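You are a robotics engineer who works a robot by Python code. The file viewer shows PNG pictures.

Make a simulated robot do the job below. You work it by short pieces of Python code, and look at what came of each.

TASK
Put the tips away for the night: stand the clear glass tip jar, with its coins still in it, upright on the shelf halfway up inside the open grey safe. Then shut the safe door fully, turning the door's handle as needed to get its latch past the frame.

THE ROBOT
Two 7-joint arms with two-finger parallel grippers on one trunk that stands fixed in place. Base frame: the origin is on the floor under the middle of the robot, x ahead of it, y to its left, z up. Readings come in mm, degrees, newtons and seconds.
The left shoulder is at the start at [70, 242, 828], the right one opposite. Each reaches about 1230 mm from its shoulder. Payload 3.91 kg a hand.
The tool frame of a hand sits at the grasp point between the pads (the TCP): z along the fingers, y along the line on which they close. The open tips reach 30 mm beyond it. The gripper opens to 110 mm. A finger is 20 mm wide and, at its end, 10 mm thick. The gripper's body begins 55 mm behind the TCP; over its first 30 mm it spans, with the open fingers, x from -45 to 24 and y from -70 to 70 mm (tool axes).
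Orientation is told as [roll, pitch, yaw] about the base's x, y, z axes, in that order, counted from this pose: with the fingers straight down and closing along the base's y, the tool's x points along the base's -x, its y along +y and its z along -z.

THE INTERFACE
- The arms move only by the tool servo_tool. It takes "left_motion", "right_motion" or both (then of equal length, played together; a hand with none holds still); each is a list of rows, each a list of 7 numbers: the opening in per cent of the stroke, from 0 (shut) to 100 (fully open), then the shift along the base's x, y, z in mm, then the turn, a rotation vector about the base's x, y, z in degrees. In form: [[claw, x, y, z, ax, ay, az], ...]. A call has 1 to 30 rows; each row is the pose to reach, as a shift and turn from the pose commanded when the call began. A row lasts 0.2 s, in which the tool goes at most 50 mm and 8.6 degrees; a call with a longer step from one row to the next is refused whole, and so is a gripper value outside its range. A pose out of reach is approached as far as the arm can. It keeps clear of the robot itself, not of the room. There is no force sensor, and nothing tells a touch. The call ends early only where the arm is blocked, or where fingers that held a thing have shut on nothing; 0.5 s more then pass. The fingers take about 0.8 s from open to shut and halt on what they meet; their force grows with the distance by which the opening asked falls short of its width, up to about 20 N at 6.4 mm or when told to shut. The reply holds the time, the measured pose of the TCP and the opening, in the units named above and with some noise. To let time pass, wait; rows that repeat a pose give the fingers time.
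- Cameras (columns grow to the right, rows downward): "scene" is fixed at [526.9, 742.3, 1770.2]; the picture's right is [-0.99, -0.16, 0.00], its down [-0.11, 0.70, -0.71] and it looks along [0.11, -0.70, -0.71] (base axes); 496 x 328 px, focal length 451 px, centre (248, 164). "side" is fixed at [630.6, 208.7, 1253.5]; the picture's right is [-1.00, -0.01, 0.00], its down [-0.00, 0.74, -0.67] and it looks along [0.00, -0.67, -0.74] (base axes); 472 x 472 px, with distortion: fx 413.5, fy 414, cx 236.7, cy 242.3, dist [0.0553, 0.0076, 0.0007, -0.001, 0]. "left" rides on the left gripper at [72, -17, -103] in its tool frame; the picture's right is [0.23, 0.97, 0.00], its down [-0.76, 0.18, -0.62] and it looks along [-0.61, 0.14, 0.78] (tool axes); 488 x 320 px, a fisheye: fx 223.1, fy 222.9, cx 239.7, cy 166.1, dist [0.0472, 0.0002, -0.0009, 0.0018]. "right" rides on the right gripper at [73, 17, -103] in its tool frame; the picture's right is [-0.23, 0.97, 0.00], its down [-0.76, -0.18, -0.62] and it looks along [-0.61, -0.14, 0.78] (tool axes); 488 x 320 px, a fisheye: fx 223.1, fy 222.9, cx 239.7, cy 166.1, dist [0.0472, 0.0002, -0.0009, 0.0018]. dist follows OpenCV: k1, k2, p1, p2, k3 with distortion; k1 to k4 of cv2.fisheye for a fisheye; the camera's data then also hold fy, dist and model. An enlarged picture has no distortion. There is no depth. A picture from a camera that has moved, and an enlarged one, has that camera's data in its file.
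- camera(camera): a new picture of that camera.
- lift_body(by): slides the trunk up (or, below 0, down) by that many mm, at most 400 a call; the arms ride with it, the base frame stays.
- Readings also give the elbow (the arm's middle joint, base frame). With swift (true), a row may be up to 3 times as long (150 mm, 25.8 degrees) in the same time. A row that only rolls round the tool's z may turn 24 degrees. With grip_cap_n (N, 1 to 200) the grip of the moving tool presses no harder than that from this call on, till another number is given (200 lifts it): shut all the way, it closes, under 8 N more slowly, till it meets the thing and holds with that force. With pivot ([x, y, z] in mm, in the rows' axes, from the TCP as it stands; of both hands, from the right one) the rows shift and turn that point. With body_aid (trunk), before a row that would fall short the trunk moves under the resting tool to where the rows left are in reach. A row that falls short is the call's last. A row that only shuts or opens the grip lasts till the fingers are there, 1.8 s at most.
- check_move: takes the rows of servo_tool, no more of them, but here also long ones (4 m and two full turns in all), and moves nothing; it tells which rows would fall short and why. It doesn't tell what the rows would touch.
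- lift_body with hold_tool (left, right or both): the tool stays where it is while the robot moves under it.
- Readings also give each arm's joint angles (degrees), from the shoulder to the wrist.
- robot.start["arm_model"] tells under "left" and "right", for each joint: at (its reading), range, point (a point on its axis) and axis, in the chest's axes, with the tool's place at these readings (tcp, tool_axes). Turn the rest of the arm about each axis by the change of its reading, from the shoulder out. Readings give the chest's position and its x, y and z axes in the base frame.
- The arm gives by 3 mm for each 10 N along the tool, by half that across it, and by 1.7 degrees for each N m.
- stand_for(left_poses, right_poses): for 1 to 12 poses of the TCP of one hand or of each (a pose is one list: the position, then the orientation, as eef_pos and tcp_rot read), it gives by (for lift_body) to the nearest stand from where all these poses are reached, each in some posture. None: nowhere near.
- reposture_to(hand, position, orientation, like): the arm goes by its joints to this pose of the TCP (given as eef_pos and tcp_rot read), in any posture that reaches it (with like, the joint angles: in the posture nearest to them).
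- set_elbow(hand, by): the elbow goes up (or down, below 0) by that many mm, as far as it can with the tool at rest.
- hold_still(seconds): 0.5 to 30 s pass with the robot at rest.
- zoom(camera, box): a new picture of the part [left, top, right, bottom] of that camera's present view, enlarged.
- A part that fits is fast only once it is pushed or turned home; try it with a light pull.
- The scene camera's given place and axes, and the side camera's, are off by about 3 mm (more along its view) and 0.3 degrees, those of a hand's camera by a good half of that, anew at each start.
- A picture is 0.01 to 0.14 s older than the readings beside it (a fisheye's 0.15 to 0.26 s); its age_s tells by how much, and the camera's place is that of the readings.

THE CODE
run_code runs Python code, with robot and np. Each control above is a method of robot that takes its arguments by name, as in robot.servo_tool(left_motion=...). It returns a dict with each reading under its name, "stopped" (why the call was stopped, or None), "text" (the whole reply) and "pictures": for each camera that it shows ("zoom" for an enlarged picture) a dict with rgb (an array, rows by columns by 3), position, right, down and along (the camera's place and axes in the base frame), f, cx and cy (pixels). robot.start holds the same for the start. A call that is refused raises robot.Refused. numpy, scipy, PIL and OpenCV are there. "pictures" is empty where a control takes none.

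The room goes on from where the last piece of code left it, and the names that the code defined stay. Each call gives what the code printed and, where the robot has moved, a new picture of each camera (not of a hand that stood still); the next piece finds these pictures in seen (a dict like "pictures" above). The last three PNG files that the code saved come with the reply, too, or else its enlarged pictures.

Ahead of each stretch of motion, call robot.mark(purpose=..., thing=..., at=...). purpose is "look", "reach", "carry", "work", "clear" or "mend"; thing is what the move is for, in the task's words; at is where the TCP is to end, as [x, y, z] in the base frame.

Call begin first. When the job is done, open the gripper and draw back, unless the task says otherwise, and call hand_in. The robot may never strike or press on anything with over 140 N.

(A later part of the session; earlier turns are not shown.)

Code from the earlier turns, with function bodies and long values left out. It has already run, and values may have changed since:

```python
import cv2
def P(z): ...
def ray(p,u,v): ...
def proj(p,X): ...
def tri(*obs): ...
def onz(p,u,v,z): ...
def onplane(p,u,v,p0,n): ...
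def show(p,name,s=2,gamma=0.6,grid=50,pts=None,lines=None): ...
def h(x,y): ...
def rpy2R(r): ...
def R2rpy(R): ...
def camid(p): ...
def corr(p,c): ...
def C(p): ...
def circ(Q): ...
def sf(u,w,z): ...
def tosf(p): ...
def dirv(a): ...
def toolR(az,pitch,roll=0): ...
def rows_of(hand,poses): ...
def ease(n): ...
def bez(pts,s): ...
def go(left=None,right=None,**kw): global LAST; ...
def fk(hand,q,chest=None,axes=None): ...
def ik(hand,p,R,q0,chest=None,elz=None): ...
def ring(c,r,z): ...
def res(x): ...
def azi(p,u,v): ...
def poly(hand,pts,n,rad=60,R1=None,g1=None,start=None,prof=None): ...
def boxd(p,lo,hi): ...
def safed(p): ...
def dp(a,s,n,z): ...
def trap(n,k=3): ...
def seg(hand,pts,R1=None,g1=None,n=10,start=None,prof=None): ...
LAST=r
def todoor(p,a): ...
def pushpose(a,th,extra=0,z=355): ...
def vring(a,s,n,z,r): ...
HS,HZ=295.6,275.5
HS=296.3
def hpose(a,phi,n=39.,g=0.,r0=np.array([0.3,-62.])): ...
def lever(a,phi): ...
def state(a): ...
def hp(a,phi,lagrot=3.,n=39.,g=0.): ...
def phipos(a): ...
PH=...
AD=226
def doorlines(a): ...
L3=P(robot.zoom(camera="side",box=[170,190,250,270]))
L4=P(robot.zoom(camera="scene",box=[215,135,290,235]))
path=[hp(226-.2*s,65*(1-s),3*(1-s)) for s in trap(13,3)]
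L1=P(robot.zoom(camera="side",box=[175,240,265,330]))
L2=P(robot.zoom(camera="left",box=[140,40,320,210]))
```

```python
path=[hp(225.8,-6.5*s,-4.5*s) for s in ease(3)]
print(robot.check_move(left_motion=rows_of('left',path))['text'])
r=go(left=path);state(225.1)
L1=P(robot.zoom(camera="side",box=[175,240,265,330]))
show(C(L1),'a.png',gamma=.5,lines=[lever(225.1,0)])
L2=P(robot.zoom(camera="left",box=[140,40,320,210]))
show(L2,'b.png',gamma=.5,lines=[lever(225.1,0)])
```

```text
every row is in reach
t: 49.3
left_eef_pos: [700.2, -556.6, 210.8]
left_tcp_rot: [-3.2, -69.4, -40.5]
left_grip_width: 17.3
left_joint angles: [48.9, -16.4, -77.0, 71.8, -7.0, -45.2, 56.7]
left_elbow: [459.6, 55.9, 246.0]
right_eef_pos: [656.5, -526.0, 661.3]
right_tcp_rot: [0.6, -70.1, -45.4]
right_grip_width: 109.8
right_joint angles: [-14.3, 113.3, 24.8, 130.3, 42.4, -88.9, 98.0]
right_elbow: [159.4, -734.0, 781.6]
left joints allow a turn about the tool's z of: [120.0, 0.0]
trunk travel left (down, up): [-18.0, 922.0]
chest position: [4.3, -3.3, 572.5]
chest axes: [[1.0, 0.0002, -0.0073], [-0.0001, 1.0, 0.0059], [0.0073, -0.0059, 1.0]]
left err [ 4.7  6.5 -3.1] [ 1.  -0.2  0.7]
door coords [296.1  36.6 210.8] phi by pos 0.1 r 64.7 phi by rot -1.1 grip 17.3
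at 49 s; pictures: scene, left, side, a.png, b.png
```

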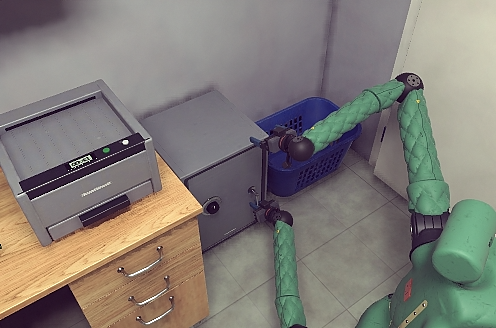

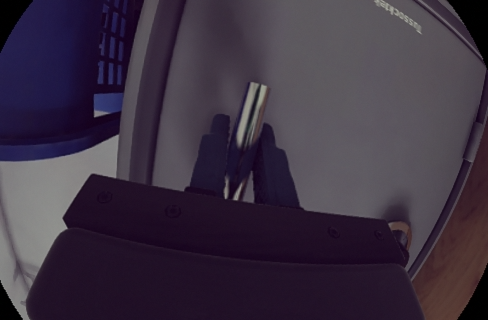

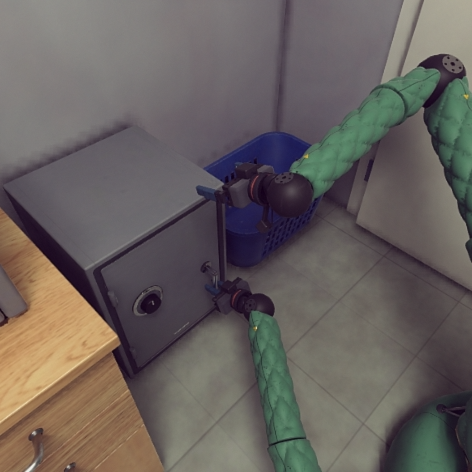

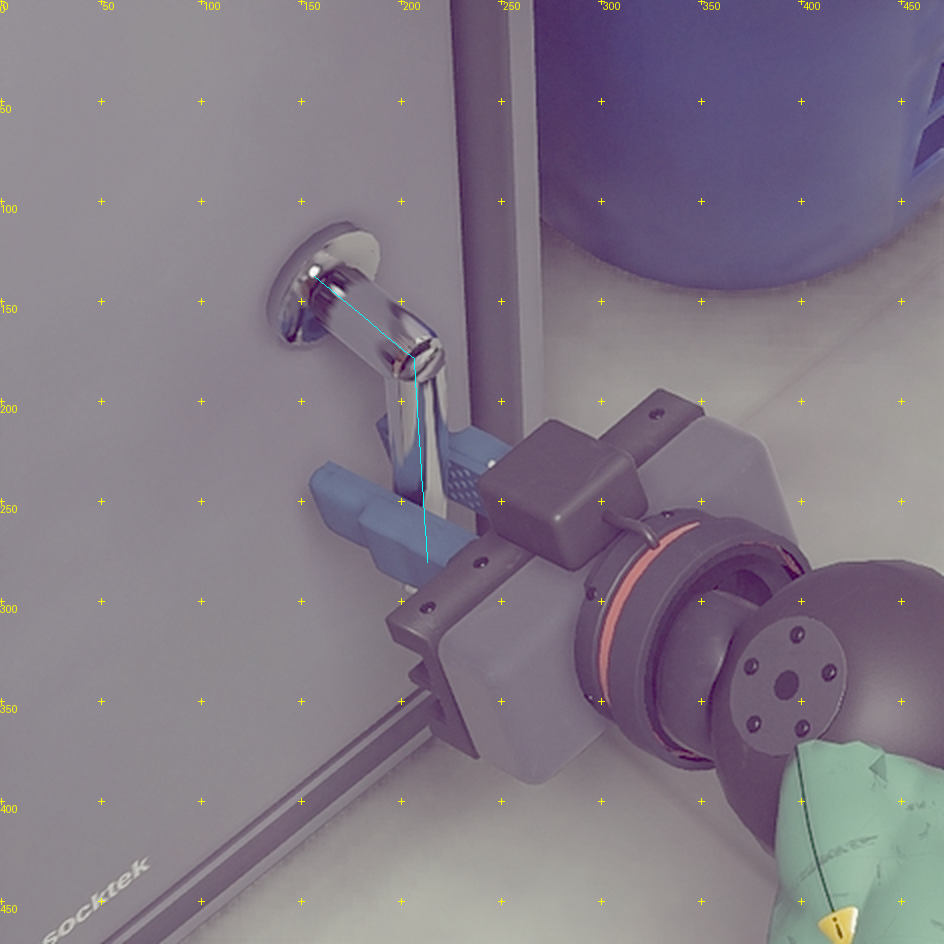

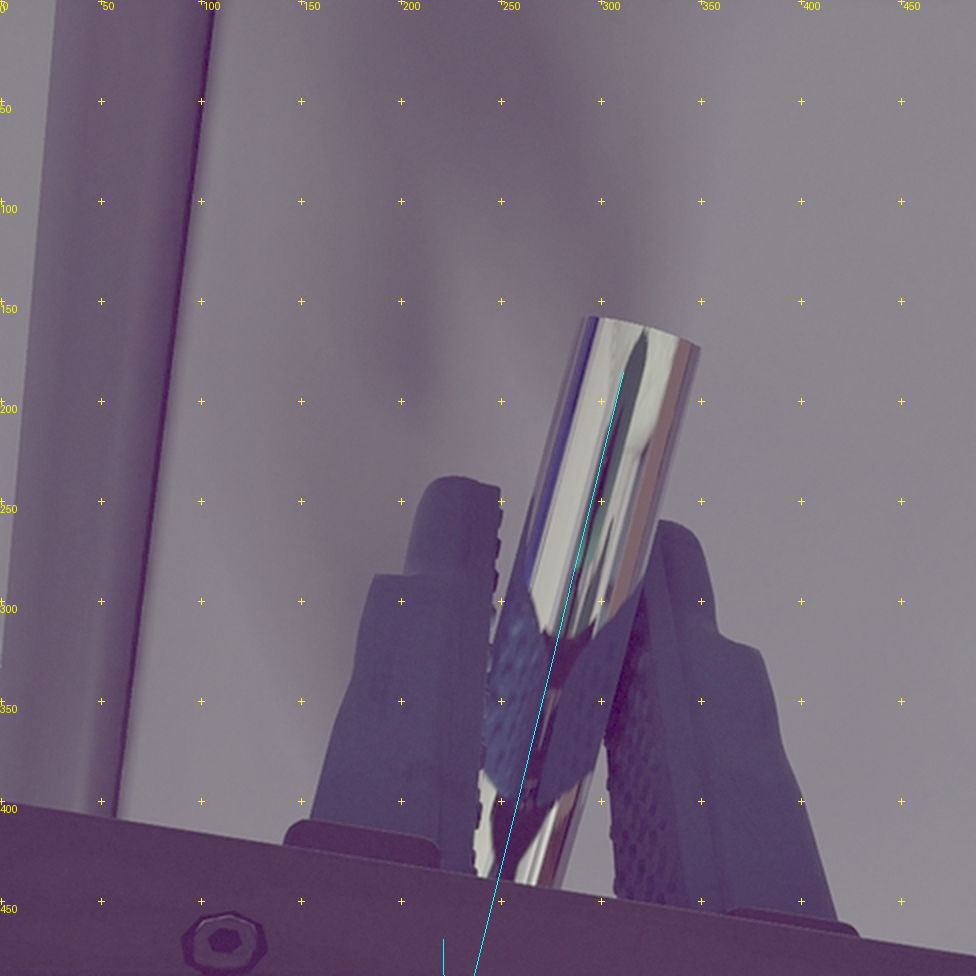

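```python
REF=L1
path=[hp(225.8-1.6*s,-6.5+6*s,-4.5+4*s) for s in ease(4)]
robot.mark(purpose="work",thing="safe door",at=[float(a) for a in path[-1][0]])
r=go(left=path);state(225.1)
L1=P(robot.zoom(camera="side",box=[175,240,265,330]))
def shift(A,B,box):
    x0,y0,x1,y1=box
    a=cv2.resize(A['rgb'].mean(2).astype(np.float32),None,fx=4,fy=4,interpolation=cv2.INTER_CUBIC);b=cv2.resize(B['rgb'].mean(2).astype(np.float32),None,fx=4,fy=4,interpolation=cv2.INTER_CUBIC)
    m=cv2.matchTemplate(b[4*(y0-25):4*(y1+25),4*(x0-25):4*(x1+25)],a[4*y0:4*y1,4*x0:4*x1],cv2.TM_CCOEFF_NORMED)
    return np.array(cv2.minMaxLoc(m)[3])/4-25
print('rose shift px',shift(REF,L1,(130,105,200,170)),'per deg',proj(C(L1),dp(224.1,HS,0,HZ))-proj(C(L1),dp(225.1,HS,0,HZ)))
show(C(L1),'a.png',gamma=.5,lines=[lever(225.1,0)])
```

```text
t: 50.5
left_eef_pos: [698.6, -555.2, 209.6]
left_tcp_rot: [1.0, -69.9, -46.9]
left_grip_width: 16.9
left_joint angles: [49.7, -15.6, -77.8, 72.3, -5.7, -43.6, 54.9]
left_elbow: [461.9, 62.1, 247.9]
right_eef_pos: [656.4, -525.9, 661.1]
right_tcp_rot: [0.4, -70.0, -45.4]
right_grip_width: 109.8
right_joint angles: [-14.4, 113.4, 24.9, 130.4, 42.4, -88.9, 98.1]
right_elbow: [159.5, -732.5, 785.3]
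left joints allow a turn about the tool's z of: [120.0, -10.0]
trunk travel left (down, up): [-18.0, 922.0]
chest position: [4.3, -3.8, 572.7]
chest axes: [[1.0, -0.0006, -0.0073], [0.0006, 1.0, 0.0064], [0.0073, -0.0064, 1.0]]
left err [ 3.7 -3.3 -3.9] [ 0.3 -0.2 -0.2]
door coords [296.3  38.7 209.6] phi by pos 0.0 r 65.9 phi by rot 0.3 grip 16.9
rose shift px [1. 1.] per deg [[5.9 5. ]]
at 50 s; pictures: scene, left, side, a.png
```

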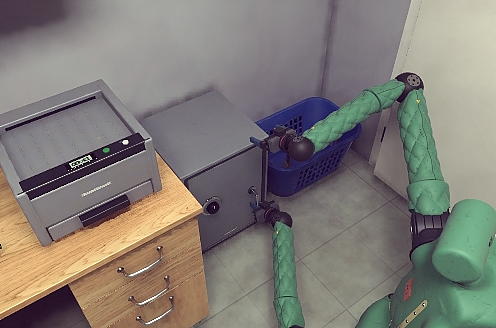

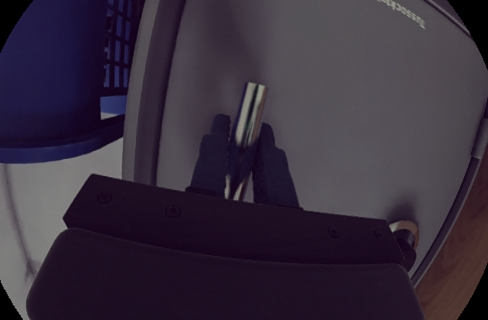

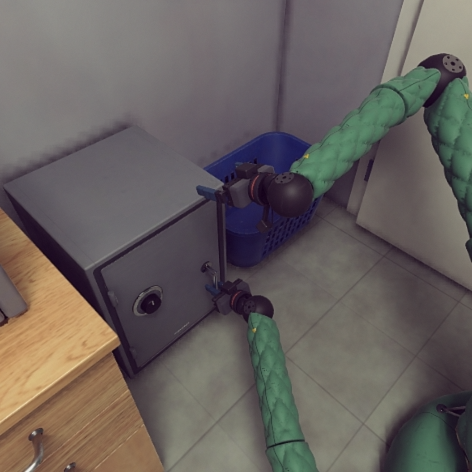

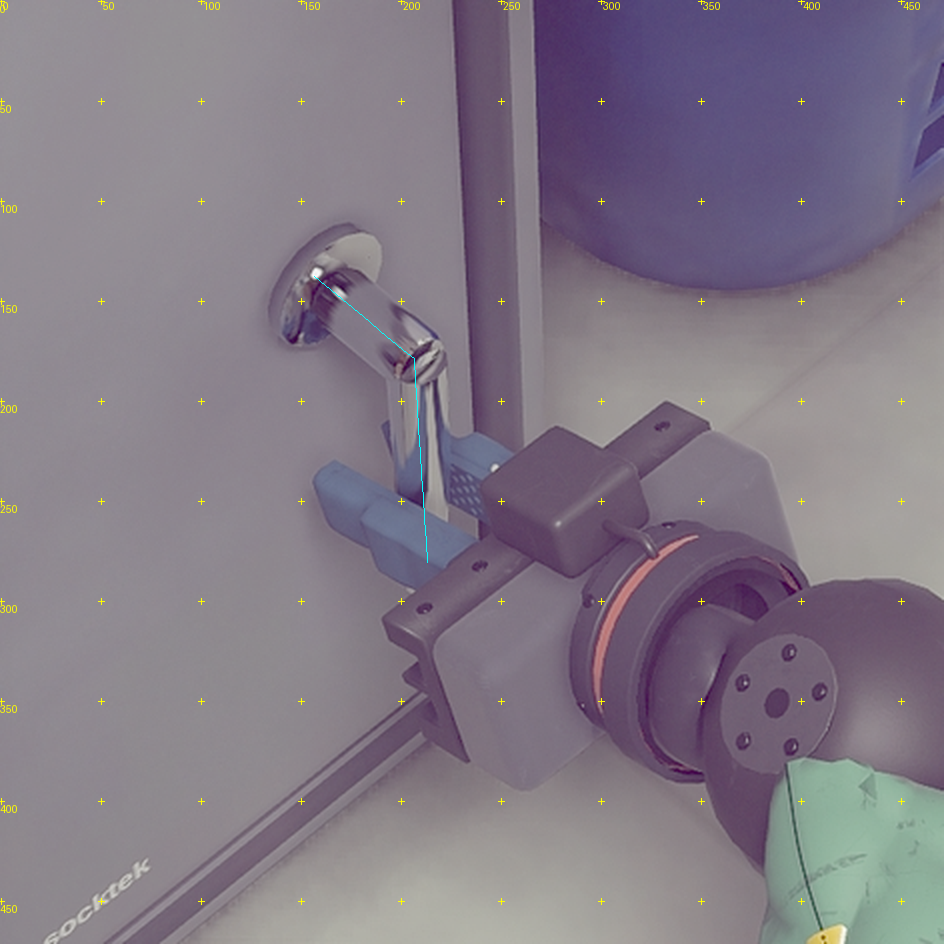

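```python
path=[hp(224.2+1.6*s,-.5,-.5) for s in ease(3)]
e=path[-1];path.append((e[0],e[1],50.))
END=dp(225.1,285,185,265)
path+=seg('left',[dp(225.1,HS,115,215),END],e[1],100,9,start=path[-1])
c=robot.check_move(left_motion=rows_of('left',path))['text'];print(c)
q=np.array(LAST['left_joint angles'])
for p,R,g_ in path: q,_=ik('left',p,R,q)
el=fk('left',q)[0][3];print(q,el)
if c.startswith('every') and el[2]>130:
    robot.mark(purpose="clear",thing="the door's handle",at=[float(a) for a in END])
    r=go(left=path)
    L1=P(robot.zoom(camera="side",box=[175,240,265,330]))
    print('rose shift px',shift(REF,L1,(130,105,200,170)))
    L5=P(robot.zoom(camera="side",box=[80,180,290,390]))
    show(C(L5),'a.png',gamma=.5,grid=0)
    show(robot.camera(camera='left')['pictures']['left'],'b.png',gamma=.5,grid=0)
```

```text
every row is in reach
[ 45.8  -4.4 -78.2  98.5  -6.6 -59.4  54.2] [458.  165.1 205.3]
t: 54.1
left_eef_pos: [604.4, -442.7, 262.9]
left_tcp_rot: [0.1, -69.6, -44.3]
left_grip_width: 108.0
left_joint angles: [46.2, -4.1, -78.5, 99.4, -6.3, -59.9, 54.3]
left_elbow: [463.2, 167.0, 206.3]
right_eef_pos: [656.3, -526.1, 661.3]
right_tcp_rot: [0.4, -70.2, -45.4]
right_grip_width: 109.8
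right_joint angles: [-14.4, 113.2, 24.7, 130.4, 42.3, -88.9, 98.1]
right_elbow: [157.5, -732.5, 785.5]
left joints allow a turn about the tool's z of: [170.0, -40.0]
trunk travel left (down, up): [-18.0, 922.0]
chest position: [3.4, -3.0, 572.1]
chest axes: [[1.0, 0.0001, -0.0068], [-0.0001, 1.0, 0.0053], [0.0068, -0.0053, 1.0]]
left err [ 1.5  1.3 -2.1] [ 0.3  0.3 -0. ]
rose shift px [0. 0.]
at 54 s; pictures: scene, left, side, a.png, b.png
```

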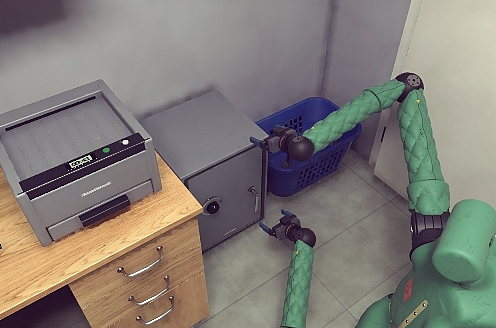

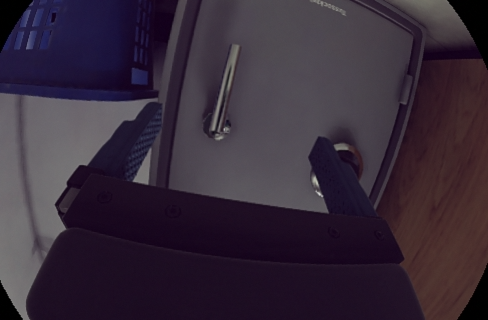

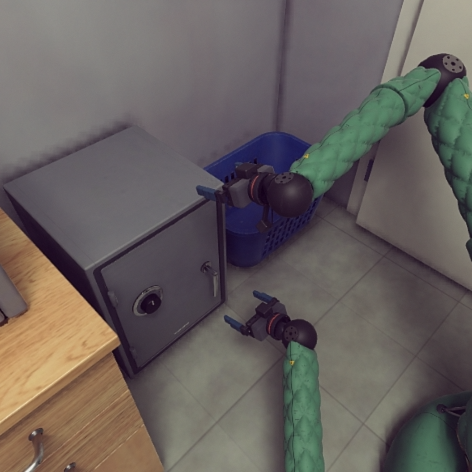

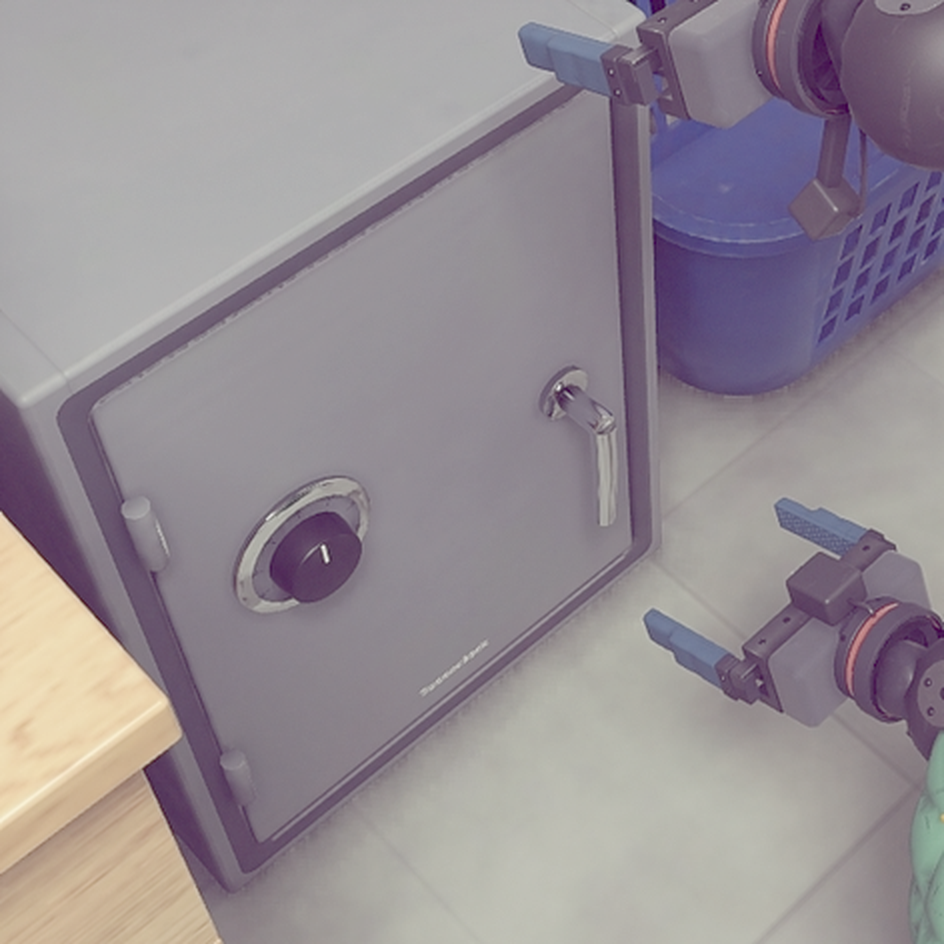

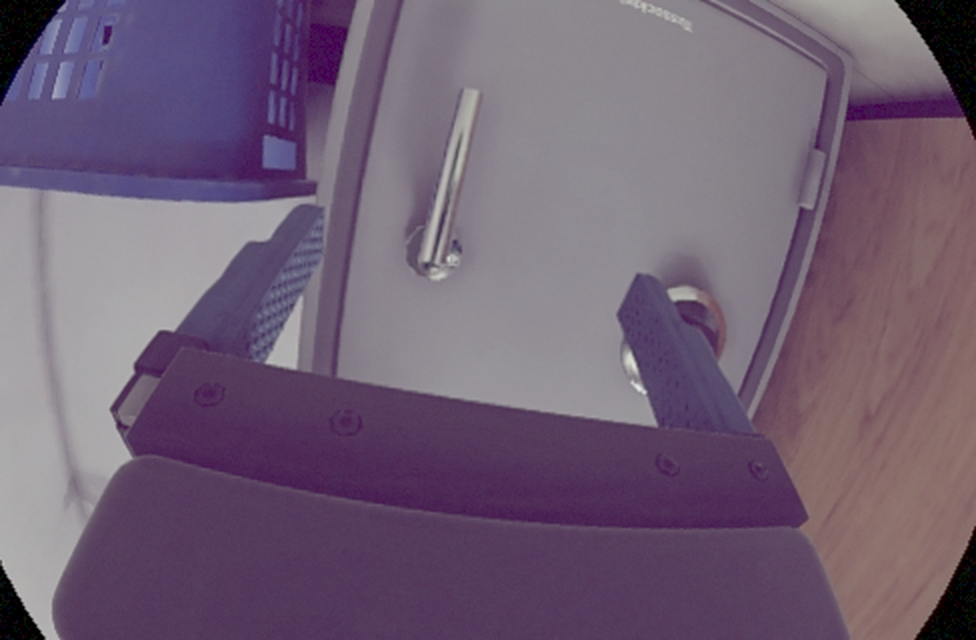

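Request:
hand_in()

```text
Handed in.
```

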